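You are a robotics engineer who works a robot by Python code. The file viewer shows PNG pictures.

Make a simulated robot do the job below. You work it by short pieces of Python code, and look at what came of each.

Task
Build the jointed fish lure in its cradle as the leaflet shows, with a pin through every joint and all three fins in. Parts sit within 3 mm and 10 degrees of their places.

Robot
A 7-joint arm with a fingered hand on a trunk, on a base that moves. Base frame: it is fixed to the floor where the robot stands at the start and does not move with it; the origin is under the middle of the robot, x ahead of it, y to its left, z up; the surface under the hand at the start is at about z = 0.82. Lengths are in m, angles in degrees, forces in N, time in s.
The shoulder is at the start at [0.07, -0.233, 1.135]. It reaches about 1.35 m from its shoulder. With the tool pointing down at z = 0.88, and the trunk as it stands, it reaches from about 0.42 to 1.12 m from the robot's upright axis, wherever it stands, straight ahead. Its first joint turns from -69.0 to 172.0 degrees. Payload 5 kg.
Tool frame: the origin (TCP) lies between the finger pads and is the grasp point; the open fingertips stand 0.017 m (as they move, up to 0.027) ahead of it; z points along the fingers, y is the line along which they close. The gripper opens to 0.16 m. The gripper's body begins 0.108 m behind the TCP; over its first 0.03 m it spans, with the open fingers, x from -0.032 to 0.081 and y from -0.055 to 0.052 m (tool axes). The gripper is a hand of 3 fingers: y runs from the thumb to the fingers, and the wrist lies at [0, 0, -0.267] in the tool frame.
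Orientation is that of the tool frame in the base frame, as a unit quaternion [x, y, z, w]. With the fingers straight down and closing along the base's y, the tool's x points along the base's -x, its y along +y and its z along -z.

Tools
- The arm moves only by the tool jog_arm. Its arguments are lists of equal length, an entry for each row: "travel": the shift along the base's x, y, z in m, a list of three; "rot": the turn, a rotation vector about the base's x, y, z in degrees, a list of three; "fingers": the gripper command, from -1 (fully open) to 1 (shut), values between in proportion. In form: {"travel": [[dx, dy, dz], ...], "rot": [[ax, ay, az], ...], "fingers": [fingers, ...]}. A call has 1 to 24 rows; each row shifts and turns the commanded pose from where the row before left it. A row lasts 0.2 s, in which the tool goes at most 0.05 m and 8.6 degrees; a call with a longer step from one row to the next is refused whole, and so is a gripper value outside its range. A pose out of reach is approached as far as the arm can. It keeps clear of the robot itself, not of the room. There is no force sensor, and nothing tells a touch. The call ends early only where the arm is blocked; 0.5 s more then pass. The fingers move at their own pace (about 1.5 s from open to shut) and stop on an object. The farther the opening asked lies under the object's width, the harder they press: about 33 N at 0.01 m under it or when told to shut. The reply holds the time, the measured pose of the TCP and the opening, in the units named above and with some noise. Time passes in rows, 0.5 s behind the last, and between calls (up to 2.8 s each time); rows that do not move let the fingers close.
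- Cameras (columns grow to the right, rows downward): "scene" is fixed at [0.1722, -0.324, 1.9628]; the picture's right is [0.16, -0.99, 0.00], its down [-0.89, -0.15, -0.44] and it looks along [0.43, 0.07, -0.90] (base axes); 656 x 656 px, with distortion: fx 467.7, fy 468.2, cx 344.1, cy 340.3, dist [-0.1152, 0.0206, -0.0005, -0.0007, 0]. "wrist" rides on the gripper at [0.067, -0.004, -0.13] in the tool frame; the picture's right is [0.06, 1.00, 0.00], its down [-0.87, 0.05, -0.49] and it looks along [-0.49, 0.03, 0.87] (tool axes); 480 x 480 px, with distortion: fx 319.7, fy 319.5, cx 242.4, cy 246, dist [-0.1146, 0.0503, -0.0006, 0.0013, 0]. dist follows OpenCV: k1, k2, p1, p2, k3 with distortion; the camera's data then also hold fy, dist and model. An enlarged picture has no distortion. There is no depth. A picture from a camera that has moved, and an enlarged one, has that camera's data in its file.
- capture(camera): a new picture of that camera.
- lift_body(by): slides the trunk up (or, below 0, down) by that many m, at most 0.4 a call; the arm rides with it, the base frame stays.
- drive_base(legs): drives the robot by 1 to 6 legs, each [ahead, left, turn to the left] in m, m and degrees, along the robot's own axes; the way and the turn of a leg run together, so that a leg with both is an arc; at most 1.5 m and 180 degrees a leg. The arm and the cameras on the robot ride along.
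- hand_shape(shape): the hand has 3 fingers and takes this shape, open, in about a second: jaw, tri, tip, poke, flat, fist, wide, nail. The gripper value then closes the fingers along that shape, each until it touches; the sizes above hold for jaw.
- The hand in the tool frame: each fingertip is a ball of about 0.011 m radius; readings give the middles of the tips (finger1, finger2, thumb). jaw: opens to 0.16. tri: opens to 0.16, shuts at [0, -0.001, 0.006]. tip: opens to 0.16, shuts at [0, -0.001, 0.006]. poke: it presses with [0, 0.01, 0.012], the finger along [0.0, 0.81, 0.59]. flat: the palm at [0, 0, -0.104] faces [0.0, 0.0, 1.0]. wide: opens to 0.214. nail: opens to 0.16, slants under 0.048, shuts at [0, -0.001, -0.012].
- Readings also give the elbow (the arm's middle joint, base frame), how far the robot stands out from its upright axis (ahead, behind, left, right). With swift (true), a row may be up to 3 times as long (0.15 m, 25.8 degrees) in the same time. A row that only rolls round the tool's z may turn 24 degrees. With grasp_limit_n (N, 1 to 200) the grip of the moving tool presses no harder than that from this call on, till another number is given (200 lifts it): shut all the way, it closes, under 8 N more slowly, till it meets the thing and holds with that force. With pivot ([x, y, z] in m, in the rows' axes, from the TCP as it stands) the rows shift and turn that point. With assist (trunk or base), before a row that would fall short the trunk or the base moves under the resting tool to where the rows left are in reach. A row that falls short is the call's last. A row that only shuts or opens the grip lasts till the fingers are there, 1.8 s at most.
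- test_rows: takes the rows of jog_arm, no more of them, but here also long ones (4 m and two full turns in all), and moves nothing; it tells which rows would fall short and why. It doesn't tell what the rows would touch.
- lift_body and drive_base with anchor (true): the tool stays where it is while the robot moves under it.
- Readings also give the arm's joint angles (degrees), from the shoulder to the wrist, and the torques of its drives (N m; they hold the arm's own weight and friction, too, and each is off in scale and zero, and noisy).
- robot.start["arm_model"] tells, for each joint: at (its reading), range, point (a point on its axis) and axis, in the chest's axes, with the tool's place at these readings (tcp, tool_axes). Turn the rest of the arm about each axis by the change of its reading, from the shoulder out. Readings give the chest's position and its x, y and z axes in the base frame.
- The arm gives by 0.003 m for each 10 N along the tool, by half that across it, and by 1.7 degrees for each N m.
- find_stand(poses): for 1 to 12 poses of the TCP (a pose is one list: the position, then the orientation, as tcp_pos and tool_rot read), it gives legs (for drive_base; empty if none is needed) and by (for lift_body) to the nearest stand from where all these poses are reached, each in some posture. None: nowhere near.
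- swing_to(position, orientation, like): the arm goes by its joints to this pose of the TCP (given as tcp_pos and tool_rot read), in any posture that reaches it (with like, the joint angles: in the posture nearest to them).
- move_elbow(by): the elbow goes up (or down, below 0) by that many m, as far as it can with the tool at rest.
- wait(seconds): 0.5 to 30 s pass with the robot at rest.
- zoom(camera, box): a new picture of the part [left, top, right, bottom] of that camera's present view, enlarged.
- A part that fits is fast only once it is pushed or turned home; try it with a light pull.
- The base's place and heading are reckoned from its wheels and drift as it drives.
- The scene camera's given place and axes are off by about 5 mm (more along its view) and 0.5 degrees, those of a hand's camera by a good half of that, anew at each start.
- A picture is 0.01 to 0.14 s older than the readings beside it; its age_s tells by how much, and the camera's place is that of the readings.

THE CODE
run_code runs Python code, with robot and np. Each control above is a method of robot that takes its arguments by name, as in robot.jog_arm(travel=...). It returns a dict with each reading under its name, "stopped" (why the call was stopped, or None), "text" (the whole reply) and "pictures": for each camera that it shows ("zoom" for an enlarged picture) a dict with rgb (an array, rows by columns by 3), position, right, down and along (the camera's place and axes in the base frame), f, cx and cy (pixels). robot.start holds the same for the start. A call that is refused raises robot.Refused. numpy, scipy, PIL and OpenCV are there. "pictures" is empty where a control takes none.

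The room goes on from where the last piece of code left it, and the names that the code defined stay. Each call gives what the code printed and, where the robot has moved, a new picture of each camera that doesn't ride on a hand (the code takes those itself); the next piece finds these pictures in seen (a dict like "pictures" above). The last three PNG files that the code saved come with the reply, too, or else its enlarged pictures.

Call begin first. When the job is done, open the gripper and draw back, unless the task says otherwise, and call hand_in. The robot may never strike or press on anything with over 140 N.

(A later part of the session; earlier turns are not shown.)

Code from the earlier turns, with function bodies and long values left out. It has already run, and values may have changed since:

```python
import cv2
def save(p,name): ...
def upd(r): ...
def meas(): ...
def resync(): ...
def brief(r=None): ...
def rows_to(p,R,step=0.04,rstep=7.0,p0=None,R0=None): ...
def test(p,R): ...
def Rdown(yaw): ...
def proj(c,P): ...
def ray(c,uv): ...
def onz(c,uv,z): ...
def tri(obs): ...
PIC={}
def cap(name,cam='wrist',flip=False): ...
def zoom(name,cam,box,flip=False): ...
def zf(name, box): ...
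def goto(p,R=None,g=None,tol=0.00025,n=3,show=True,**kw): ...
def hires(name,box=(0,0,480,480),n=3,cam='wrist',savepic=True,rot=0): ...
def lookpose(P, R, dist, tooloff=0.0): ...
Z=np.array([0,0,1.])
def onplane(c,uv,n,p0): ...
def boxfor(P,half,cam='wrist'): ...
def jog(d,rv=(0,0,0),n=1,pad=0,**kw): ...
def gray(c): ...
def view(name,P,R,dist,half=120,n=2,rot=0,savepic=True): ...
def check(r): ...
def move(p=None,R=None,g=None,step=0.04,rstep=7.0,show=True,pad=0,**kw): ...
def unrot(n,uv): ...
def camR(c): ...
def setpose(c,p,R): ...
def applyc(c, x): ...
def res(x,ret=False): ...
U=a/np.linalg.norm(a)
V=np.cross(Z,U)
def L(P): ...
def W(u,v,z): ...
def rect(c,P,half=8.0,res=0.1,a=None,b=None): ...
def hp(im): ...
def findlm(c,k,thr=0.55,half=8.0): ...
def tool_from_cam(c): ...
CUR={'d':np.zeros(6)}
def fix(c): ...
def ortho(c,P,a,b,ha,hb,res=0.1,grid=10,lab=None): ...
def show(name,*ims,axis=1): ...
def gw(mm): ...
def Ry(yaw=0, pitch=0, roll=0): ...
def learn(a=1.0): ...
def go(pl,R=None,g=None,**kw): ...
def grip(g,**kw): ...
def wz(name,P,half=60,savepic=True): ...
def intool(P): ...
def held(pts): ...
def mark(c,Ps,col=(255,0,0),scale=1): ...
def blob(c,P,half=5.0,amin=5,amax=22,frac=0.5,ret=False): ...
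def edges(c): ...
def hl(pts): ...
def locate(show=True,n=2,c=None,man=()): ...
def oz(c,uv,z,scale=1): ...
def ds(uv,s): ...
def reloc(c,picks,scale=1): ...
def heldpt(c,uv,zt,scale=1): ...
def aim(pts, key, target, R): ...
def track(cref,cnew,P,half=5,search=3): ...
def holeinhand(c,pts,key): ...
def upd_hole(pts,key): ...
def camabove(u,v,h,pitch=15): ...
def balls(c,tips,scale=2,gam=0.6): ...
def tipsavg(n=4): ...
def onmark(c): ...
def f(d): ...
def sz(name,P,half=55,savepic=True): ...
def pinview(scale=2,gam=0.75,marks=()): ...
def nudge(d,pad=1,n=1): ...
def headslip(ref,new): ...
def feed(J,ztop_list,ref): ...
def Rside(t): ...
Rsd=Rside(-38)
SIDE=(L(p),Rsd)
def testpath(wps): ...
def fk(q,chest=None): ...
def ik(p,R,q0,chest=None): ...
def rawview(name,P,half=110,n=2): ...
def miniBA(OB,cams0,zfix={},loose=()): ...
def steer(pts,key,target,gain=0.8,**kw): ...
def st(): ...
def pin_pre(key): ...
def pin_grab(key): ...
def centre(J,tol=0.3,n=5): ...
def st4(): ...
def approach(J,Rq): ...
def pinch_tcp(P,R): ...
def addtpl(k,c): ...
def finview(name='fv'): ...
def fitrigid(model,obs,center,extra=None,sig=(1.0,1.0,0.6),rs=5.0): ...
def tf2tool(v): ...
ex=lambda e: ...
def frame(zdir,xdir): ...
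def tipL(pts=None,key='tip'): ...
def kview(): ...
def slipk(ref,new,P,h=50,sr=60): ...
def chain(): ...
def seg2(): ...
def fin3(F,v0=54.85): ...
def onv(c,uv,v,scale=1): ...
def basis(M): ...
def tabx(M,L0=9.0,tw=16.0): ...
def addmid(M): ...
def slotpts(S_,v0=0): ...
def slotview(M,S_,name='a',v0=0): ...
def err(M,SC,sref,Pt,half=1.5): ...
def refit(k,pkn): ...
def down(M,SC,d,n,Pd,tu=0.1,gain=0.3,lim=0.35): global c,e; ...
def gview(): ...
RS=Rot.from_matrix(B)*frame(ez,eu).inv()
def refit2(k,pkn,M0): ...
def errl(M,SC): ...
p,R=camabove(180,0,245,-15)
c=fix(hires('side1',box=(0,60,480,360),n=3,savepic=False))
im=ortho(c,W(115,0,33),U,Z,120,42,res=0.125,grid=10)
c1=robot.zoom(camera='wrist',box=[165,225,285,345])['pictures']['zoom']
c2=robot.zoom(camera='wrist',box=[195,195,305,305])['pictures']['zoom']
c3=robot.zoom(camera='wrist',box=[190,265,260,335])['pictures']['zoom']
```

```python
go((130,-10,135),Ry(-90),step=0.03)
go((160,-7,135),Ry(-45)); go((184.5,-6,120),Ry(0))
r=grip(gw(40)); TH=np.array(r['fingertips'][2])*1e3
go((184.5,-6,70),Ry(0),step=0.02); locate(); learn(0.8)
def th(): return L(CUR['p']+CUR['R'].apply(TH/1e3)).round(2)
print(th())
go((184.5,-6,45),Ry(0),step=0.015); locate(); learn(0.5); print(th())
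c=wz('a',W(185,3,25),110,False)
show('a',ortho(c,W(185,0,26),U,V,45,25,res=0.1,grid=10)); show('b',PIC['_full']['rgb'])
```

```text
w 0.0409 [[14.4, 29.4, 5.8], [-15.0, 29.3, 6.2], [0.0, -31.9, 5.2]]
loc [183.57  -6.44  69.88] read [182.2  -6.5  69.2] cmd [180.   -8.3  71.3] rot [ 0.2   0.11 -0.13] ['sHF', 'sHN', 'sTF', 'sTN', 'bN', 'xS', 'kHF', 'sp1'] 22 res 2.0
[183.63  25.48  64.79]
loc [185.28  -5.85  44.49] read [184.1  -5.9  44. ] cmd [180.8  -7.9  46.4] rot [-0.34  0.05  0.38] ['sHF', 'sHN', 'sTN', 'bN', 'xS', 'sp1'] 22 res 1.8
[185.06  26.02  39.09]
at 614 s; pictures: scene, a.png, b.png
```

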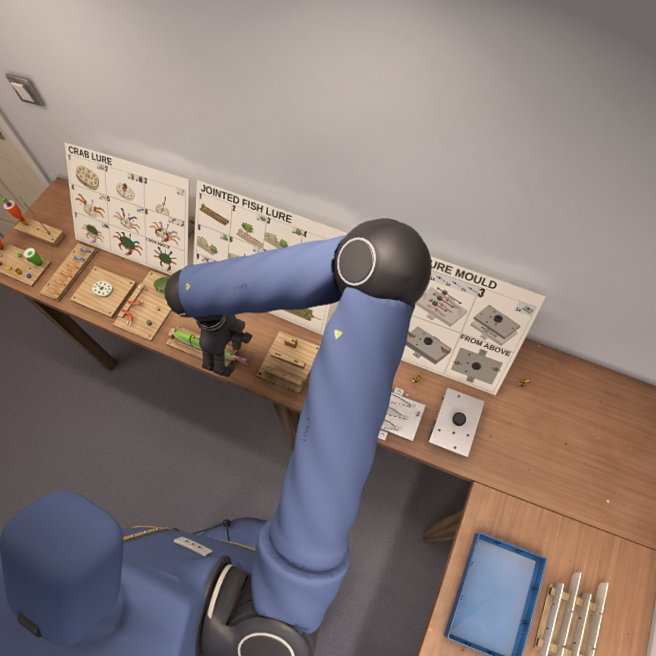

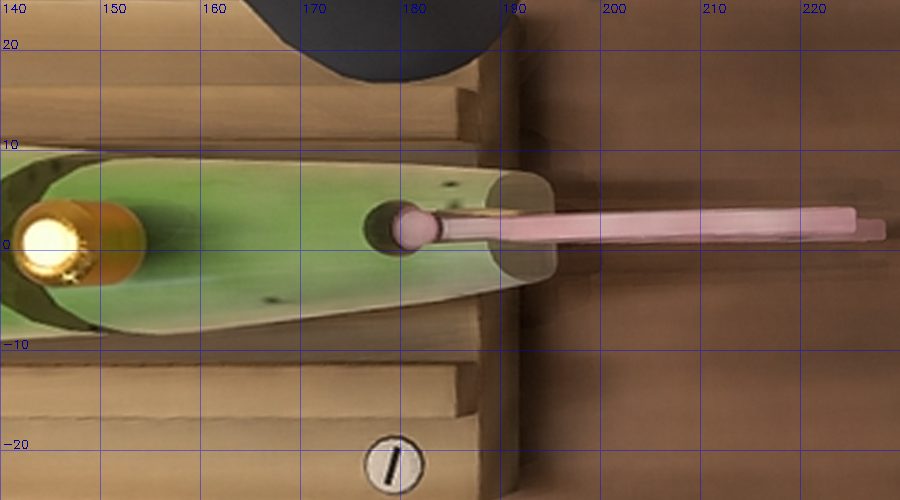

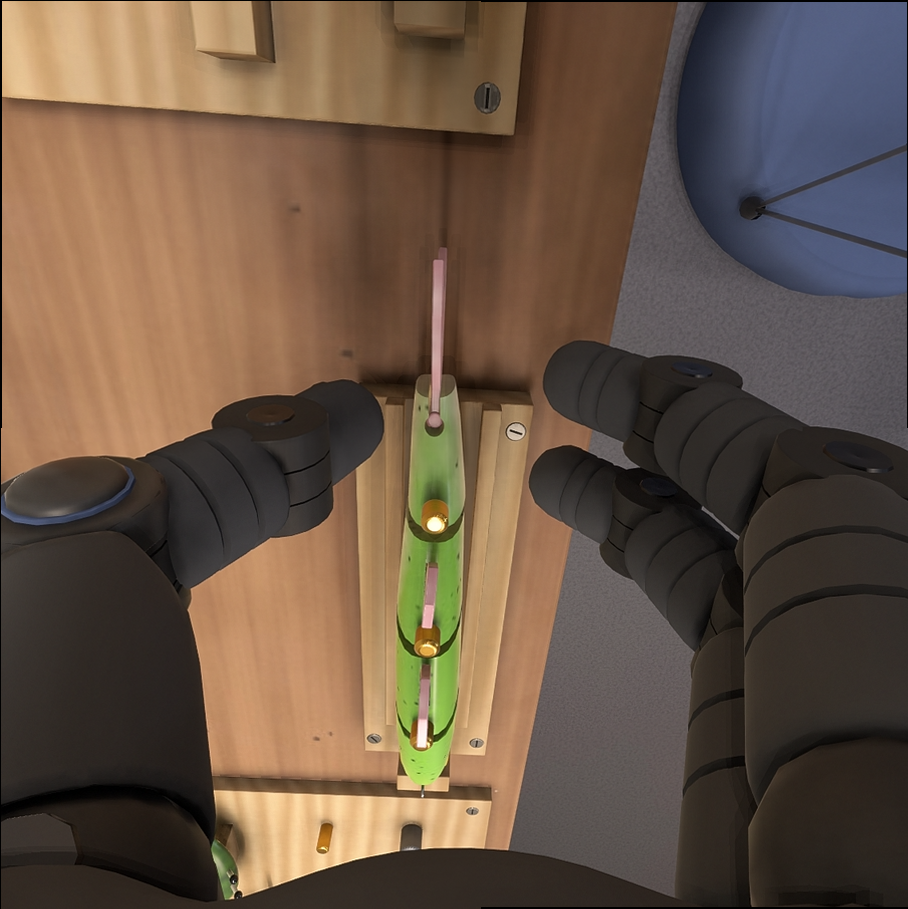

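```python
go((184.7,-7,32),Ry(0),step=0.01); locate(); learn(0.5); print(th())
go((184.7,-8,24.3),Ry(0),step=0.005); locate(); print(th())
def tv():
    c=wz('t',W(185,2,25),100,False); return c
t0=tv()
def tailpos(c):
    return track(t0,c,W(179.7,2.0,26),3.5,4),track(t0,c,W(221,2.8,33),3,5),track(t0,c,W(155.9,0.6,42.3),3,3)
nudge([0,20.3-th()[1],0],n=3,pad=2); locate(); print(th()); c=tv(); print(tailpos(c))
show('a',ortho(c,W(185,0,26),U,V,45,25,res=0.1,grid=10))
```

```text
loc [185.01  -7.66  31.86] read [184.4  -7.6  32.7] cmd [180.6  -9.   33.6] rot [ 0.27 -0.21 -0.14] ['sHF', 'sHN', 'sTN', 'bN', 'xS', 'sp1'] 21 res 1.7
[185.11  24.26  26.81]
loc [185.22  -7.15  24.47] read [184.8  -8.   24.4] cmd [180.4  -9.7  26. ] rot [ 0.29 -0.11 -0.12] ['sHF', 'sHN', 'sTN', 'bN', 'sp1'] 21 res 2.8
[185.3   24.78  19.44]
loc [184.91 -11.4   23.97] read [183.6 -11.1  23. ] cmd [180.4 -14.2  26. ] rot [ 0.31 -0.12 -0.11] ['sHF', 'sHN', 'sTN', 'bN', 'sp1'] 21 res 2.0
[184.98  20.52  18.94]
(array([ 0.  , -0.1 ,  0.95]), array([-4.3 , -0.2 ,  0.78]), array([ 0.  , -0.1 ,  0.98]))
at 617 s; pictures: scene, a.png
```

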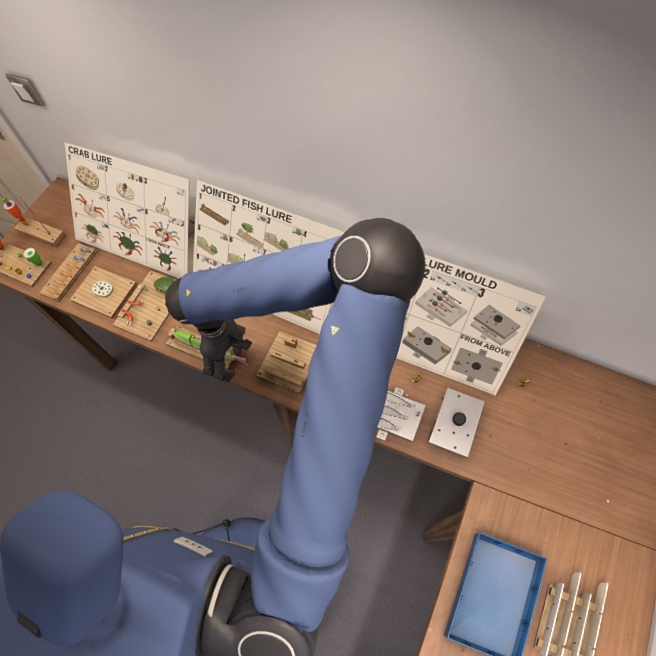

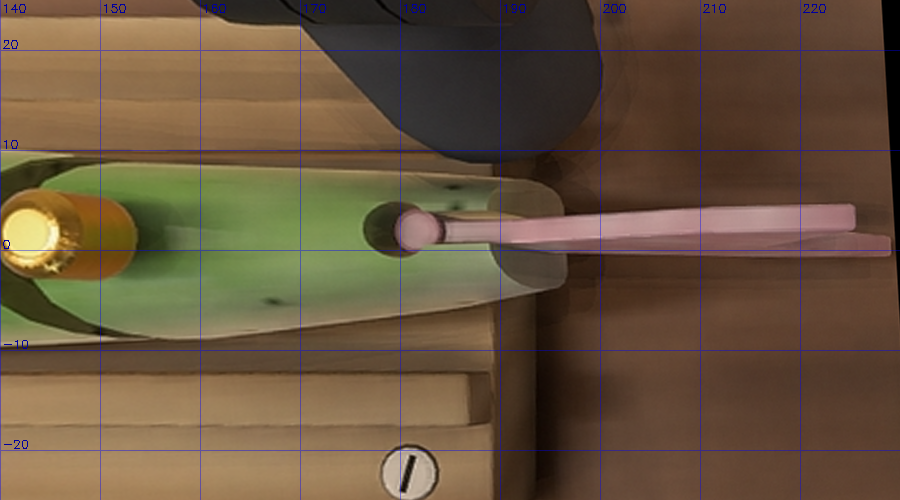

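```python
for i in range(9):
    nudge([0,-0.7,0],pad=2); locate(show=False); c=tv(); a,b,d=tailpos(c); print(th(),a,b,d)
    if a[1]<-1.65: break
show('a',ortho(c,W(185,0,26),U,V,45,25,res=0.1,grid=10))
```

```text
[185.48  19.42  18.88] [ 0.   -0.1   0.95] [-3.9 -0.2  0.8] [ 0.   -0.1   0.97]
[185.5   19.41  18.85] [ 0.   -0.1   0.95] [-3.9 -0.2  0.8] [ 0.   -0.1   0.96]
[185.06  17.94  18.74] [-0.3  -1.    0.96] [-5.   -1.5   0.81] [-0.5  -0.2   0.95]
[184.71  17.37  19.14] [-0.4  -1.5   0.94] [-5.   -2.4   0.78] [-0.6  -0.4   0.94]
[183.93  16.83  19.01] [-0.7  -2.    0.92] [-5.   -3.5   0.71] [-0.9  -0.6   0.92]
at 620 s; pictures: scene, a.png
```

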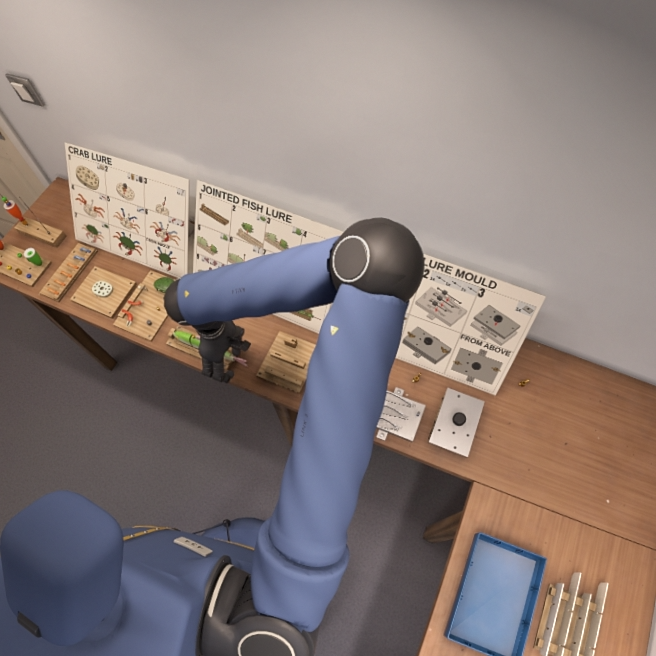

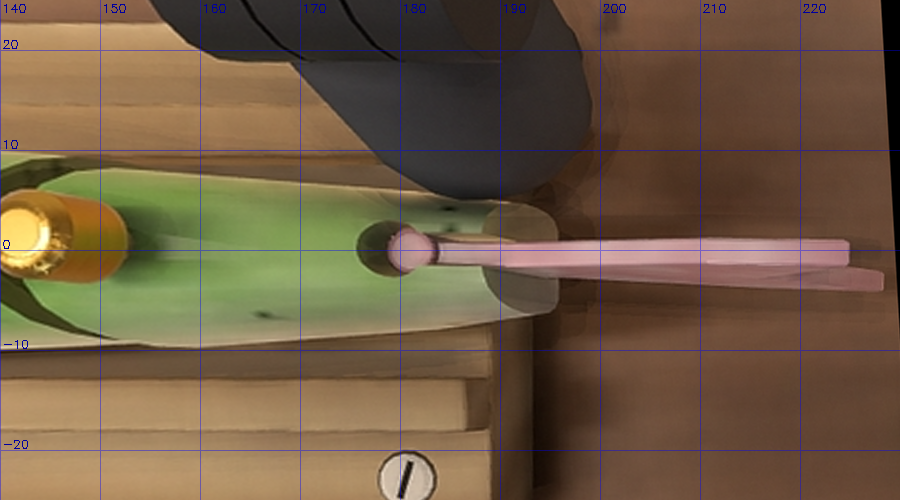

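```python
nudge([0,8,0],n=3,pad=1)
go((185,-6,60),Ry(0),step=0.012); go((185,-4,110),Ry(0),step=0.025)
grip(gw(130))
TOPS={}
for u in (185,115,55):
    p,R=camabove(u,0,250,-15); go(p,R,step=0.03); locate(); learn(0.5)
    c=fix(hires('t',box=(150,0,330,260),n=2,savepic=False)); TOPS[u]=c
show('a',ortho(TOPS[185],W(185,0,27),U,V,50,20,res=0.0667,grid=5),ortho(TOPS[115],W(115,0,50),U,V,50,20,res=0.0667,grid=5),ortho(TOPS[55],W(45,0,22),U,V,50,20,res=0.0667,grid=5),axis=0)
```

```text
w 0.13 [[14.6, 75.4, 6.3], [-15.1, 76.0, 6.3], [0.1, -76.2, 4.8]]
loc [153.93  -4.06 108.32] read [153.8  -4.2 108.1] cmd [150.8  -5.4 109.9] rot [ -0.06 -15.27   0.26] ['sHF', 'sHN', 'sTF', 'sTN', 'bN', 'xS', 'kHF', 'sp1'] 24 res 1.7
loc [ 84.75  -3.18 108.54] read [ 85.4  -3.4 108.9] cmd [ 81.4  -5.3 109.8] rot [ -0.1  -15.34   0.35] ['sHF', 'sHN', 'sTF', 'sTN', 'xS'] 23 res 1.0
loc [ 25.02  -4.1  108.24] read [ 24.5  -3.5 108.5] cmd [ 21.6  -5.6 109.6] rot [  0.13 -14.73  -0.04] ['sHF', 'sHN', 'sTF', 'sTN', 'xS'] 22 res 1.3
at 629 s; pictures: scene, a.png
```

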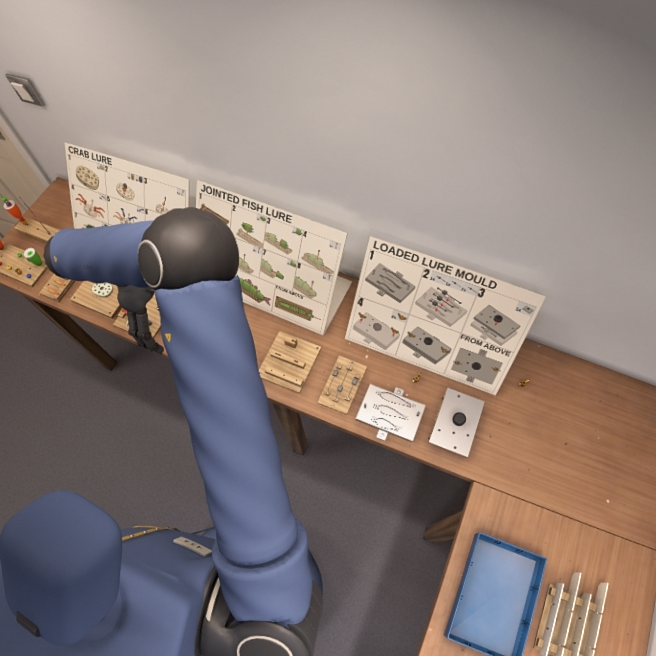

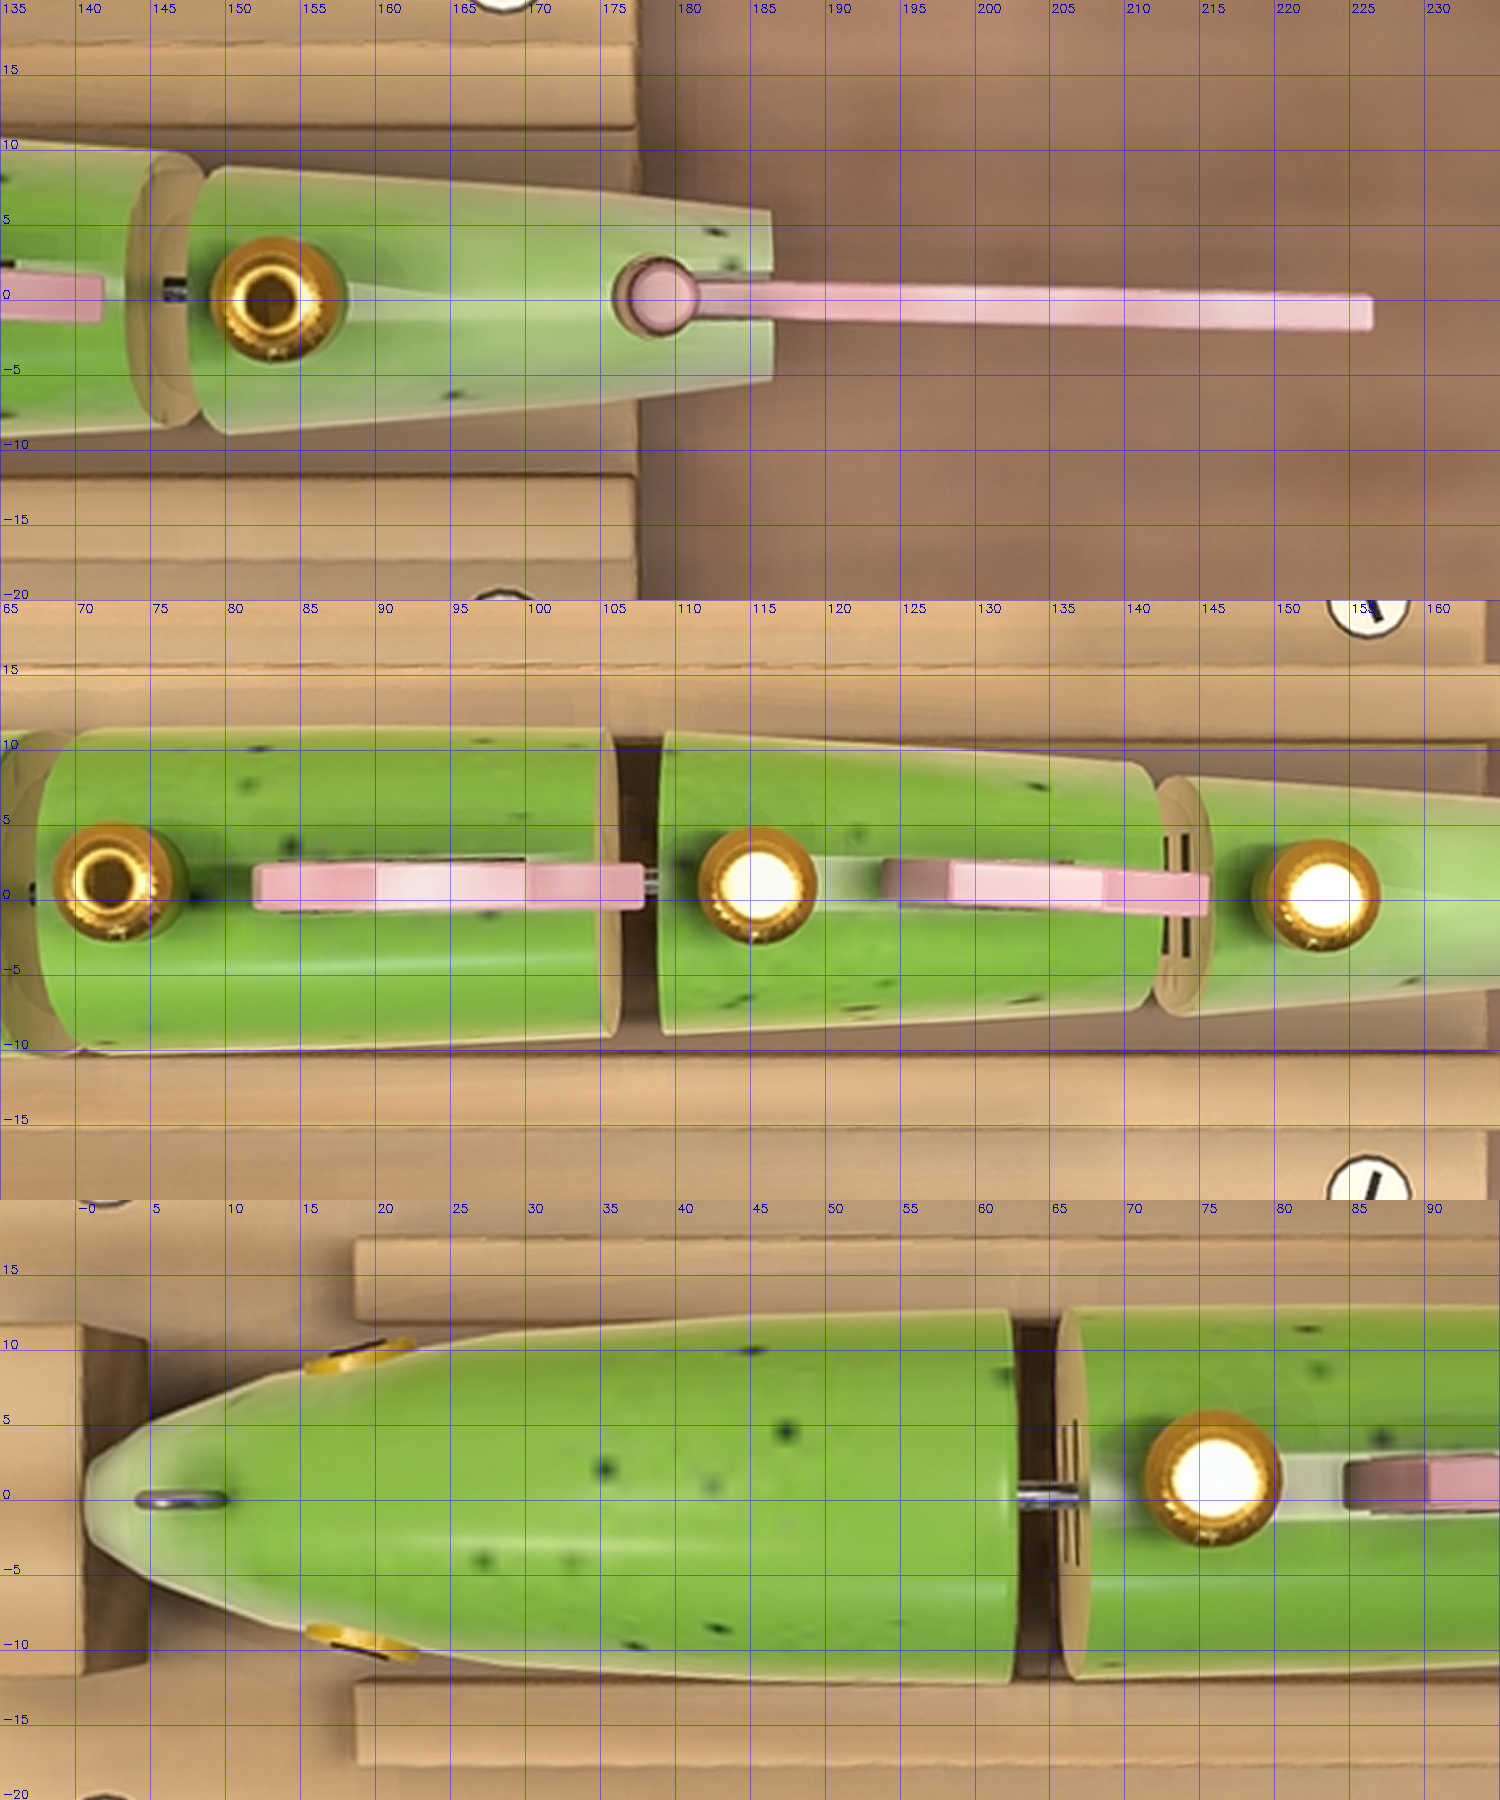

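```python
go((100,-5,135),Ry(0,-8),step=0.03); go((130,-8,135),Ry(-45,-4)); go((130,-10,135),Ry(-90))
go(np.array(SIDE[0])+[30,-12,18],Rsd); locate()
c=fix(hires('side2',box=(0,60,480,360),n=3,savepic=False)); PIC['side2']=c
show('a',ortho(c,W(115,0,33),U,Z,120,42,res=0.125,grid=10))
go((130,-60,170),Ry(-90),step=0.03); go((130,-80,230),Ry(-45)); go((130,-100,280),Ry(0))
r=grip(-1.0); r=robot.wait(seconds=3)
print(r['text'][:900])
s0=robot.start['pictures']['scene']['rgb']; s1=robot.capture(camera='scene')['pictures']['scene']['rgb']
show('b',cv2.resize(s0,None,fx=1.4,fy=1.4),cv2.resize(s1,None,fx=1.4,fy=1.4))
cw=hires('w',n=2,savepic=False); show('c',np.rot90(cw['rgb'],-1))
```

```text
loc [122.03 -97.59  87.71] read [121.5 -97.3  87.1] cmd [119.1 -98.7  88.6] rot [ 29.89  29.92 -86.46] ['sTN', 'hS', 'hL'] 0 res 0.3
w 0.1594 [[14.6, 90.5, 6.5], [-14.8, 91.2, 6.2], [-0.1, -91.9, 5.0]]
clock: 645.6
tcp_pos: [0.5279, 0.1138, 1.1114]
tool_rot: [-0.622, 0.783, 0.003, 0.001]
grip_width: 0.1594
shape: jaw
fingertips: [[0.0146, 0.0905, 0.0065], [-0.0148, 0.0912, 0.0062], [-0.0001, -0.0919, 0.005]]
joint angles: [147.3, 10.5, -111.4, 116.4, -53.1, 45.6, 33.8]
joint torques: [33.49, 7.83, 8.94, -14.87, 0.15, 0.13, -0.19]
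elbow: [0.3815, -0.3023, 1.5964]
trunk travel left (down, up): [-0.523, 0.417]
robot x, y, heading: [0.0003, 0.0018, 0.1]
stands out: [0.633, 0.28, 0.28, 0.393]
chest position: [0.0026, -0.002, 1.1324]
chest axes: [[1.0, 0.0, -0.0034], [0.0, 1.0, 0.0018], [0.0034, -0.0018, 1.0]]
at 646 s; pictures: scene, a.png, b.png, c.png
```

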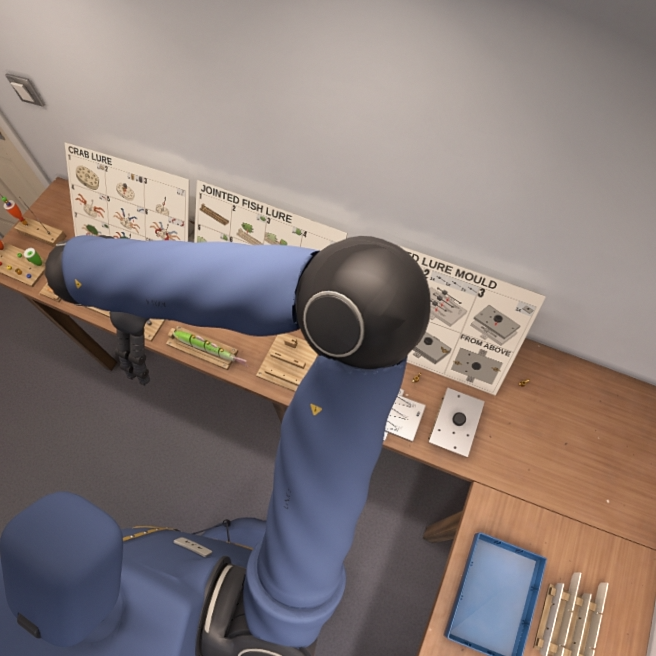

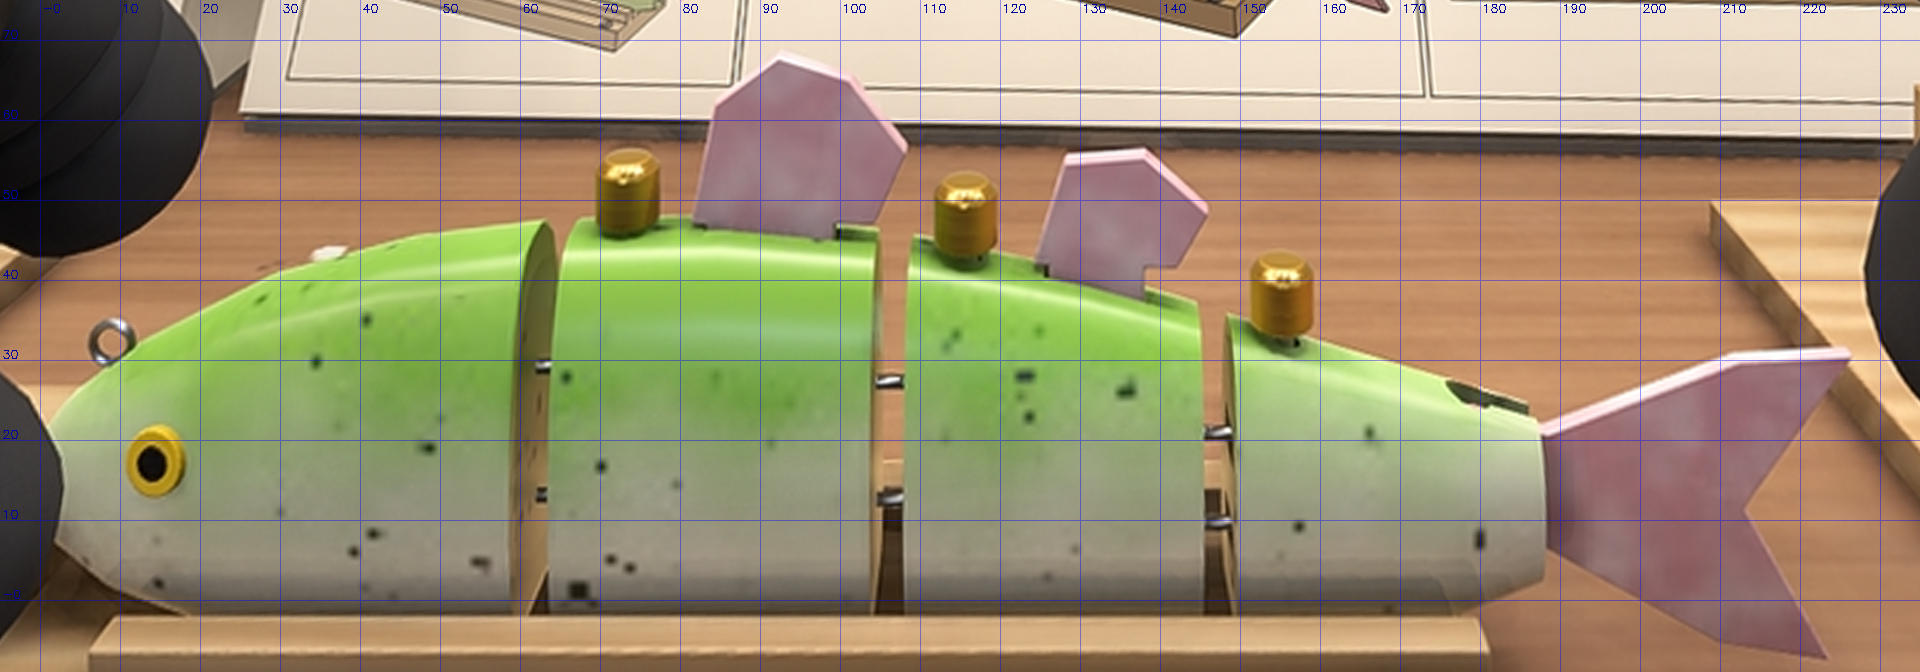

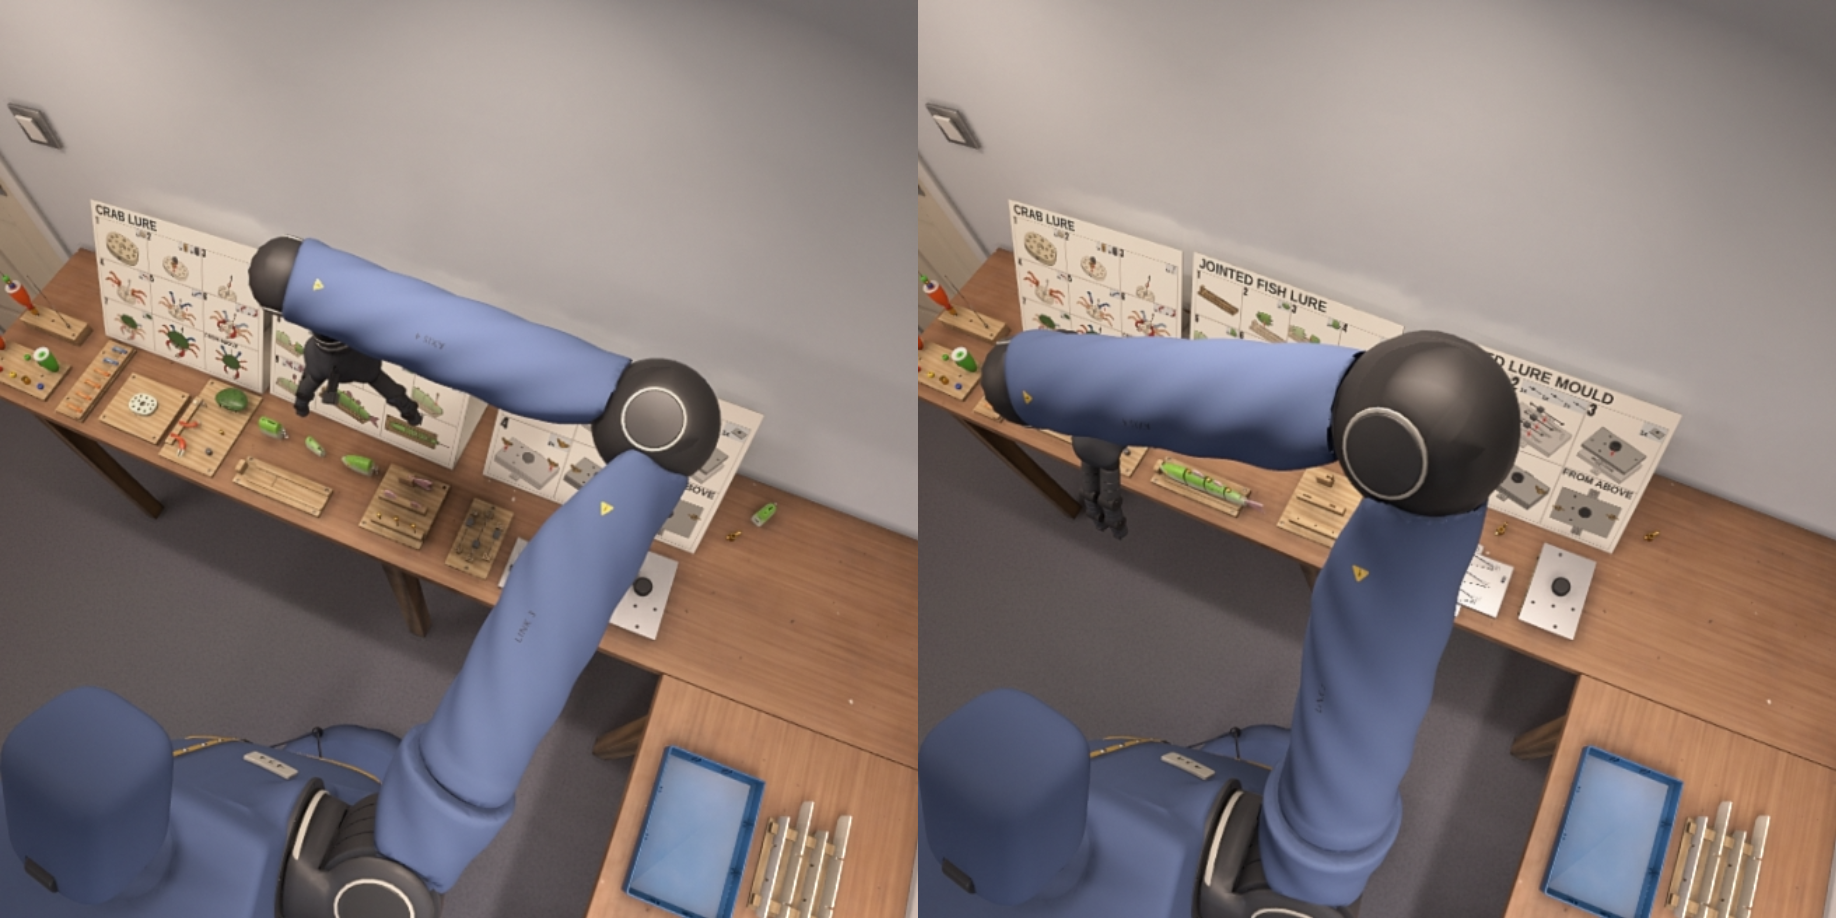

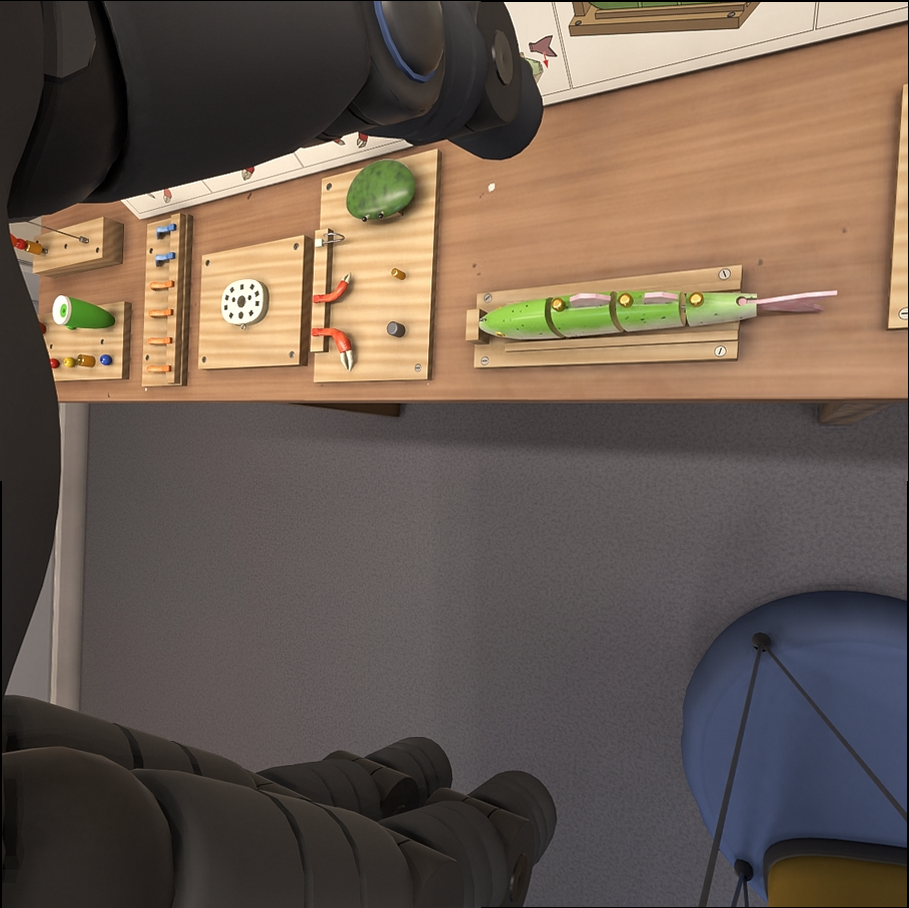

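Request:
hand_in()

```text
Handed in.
```

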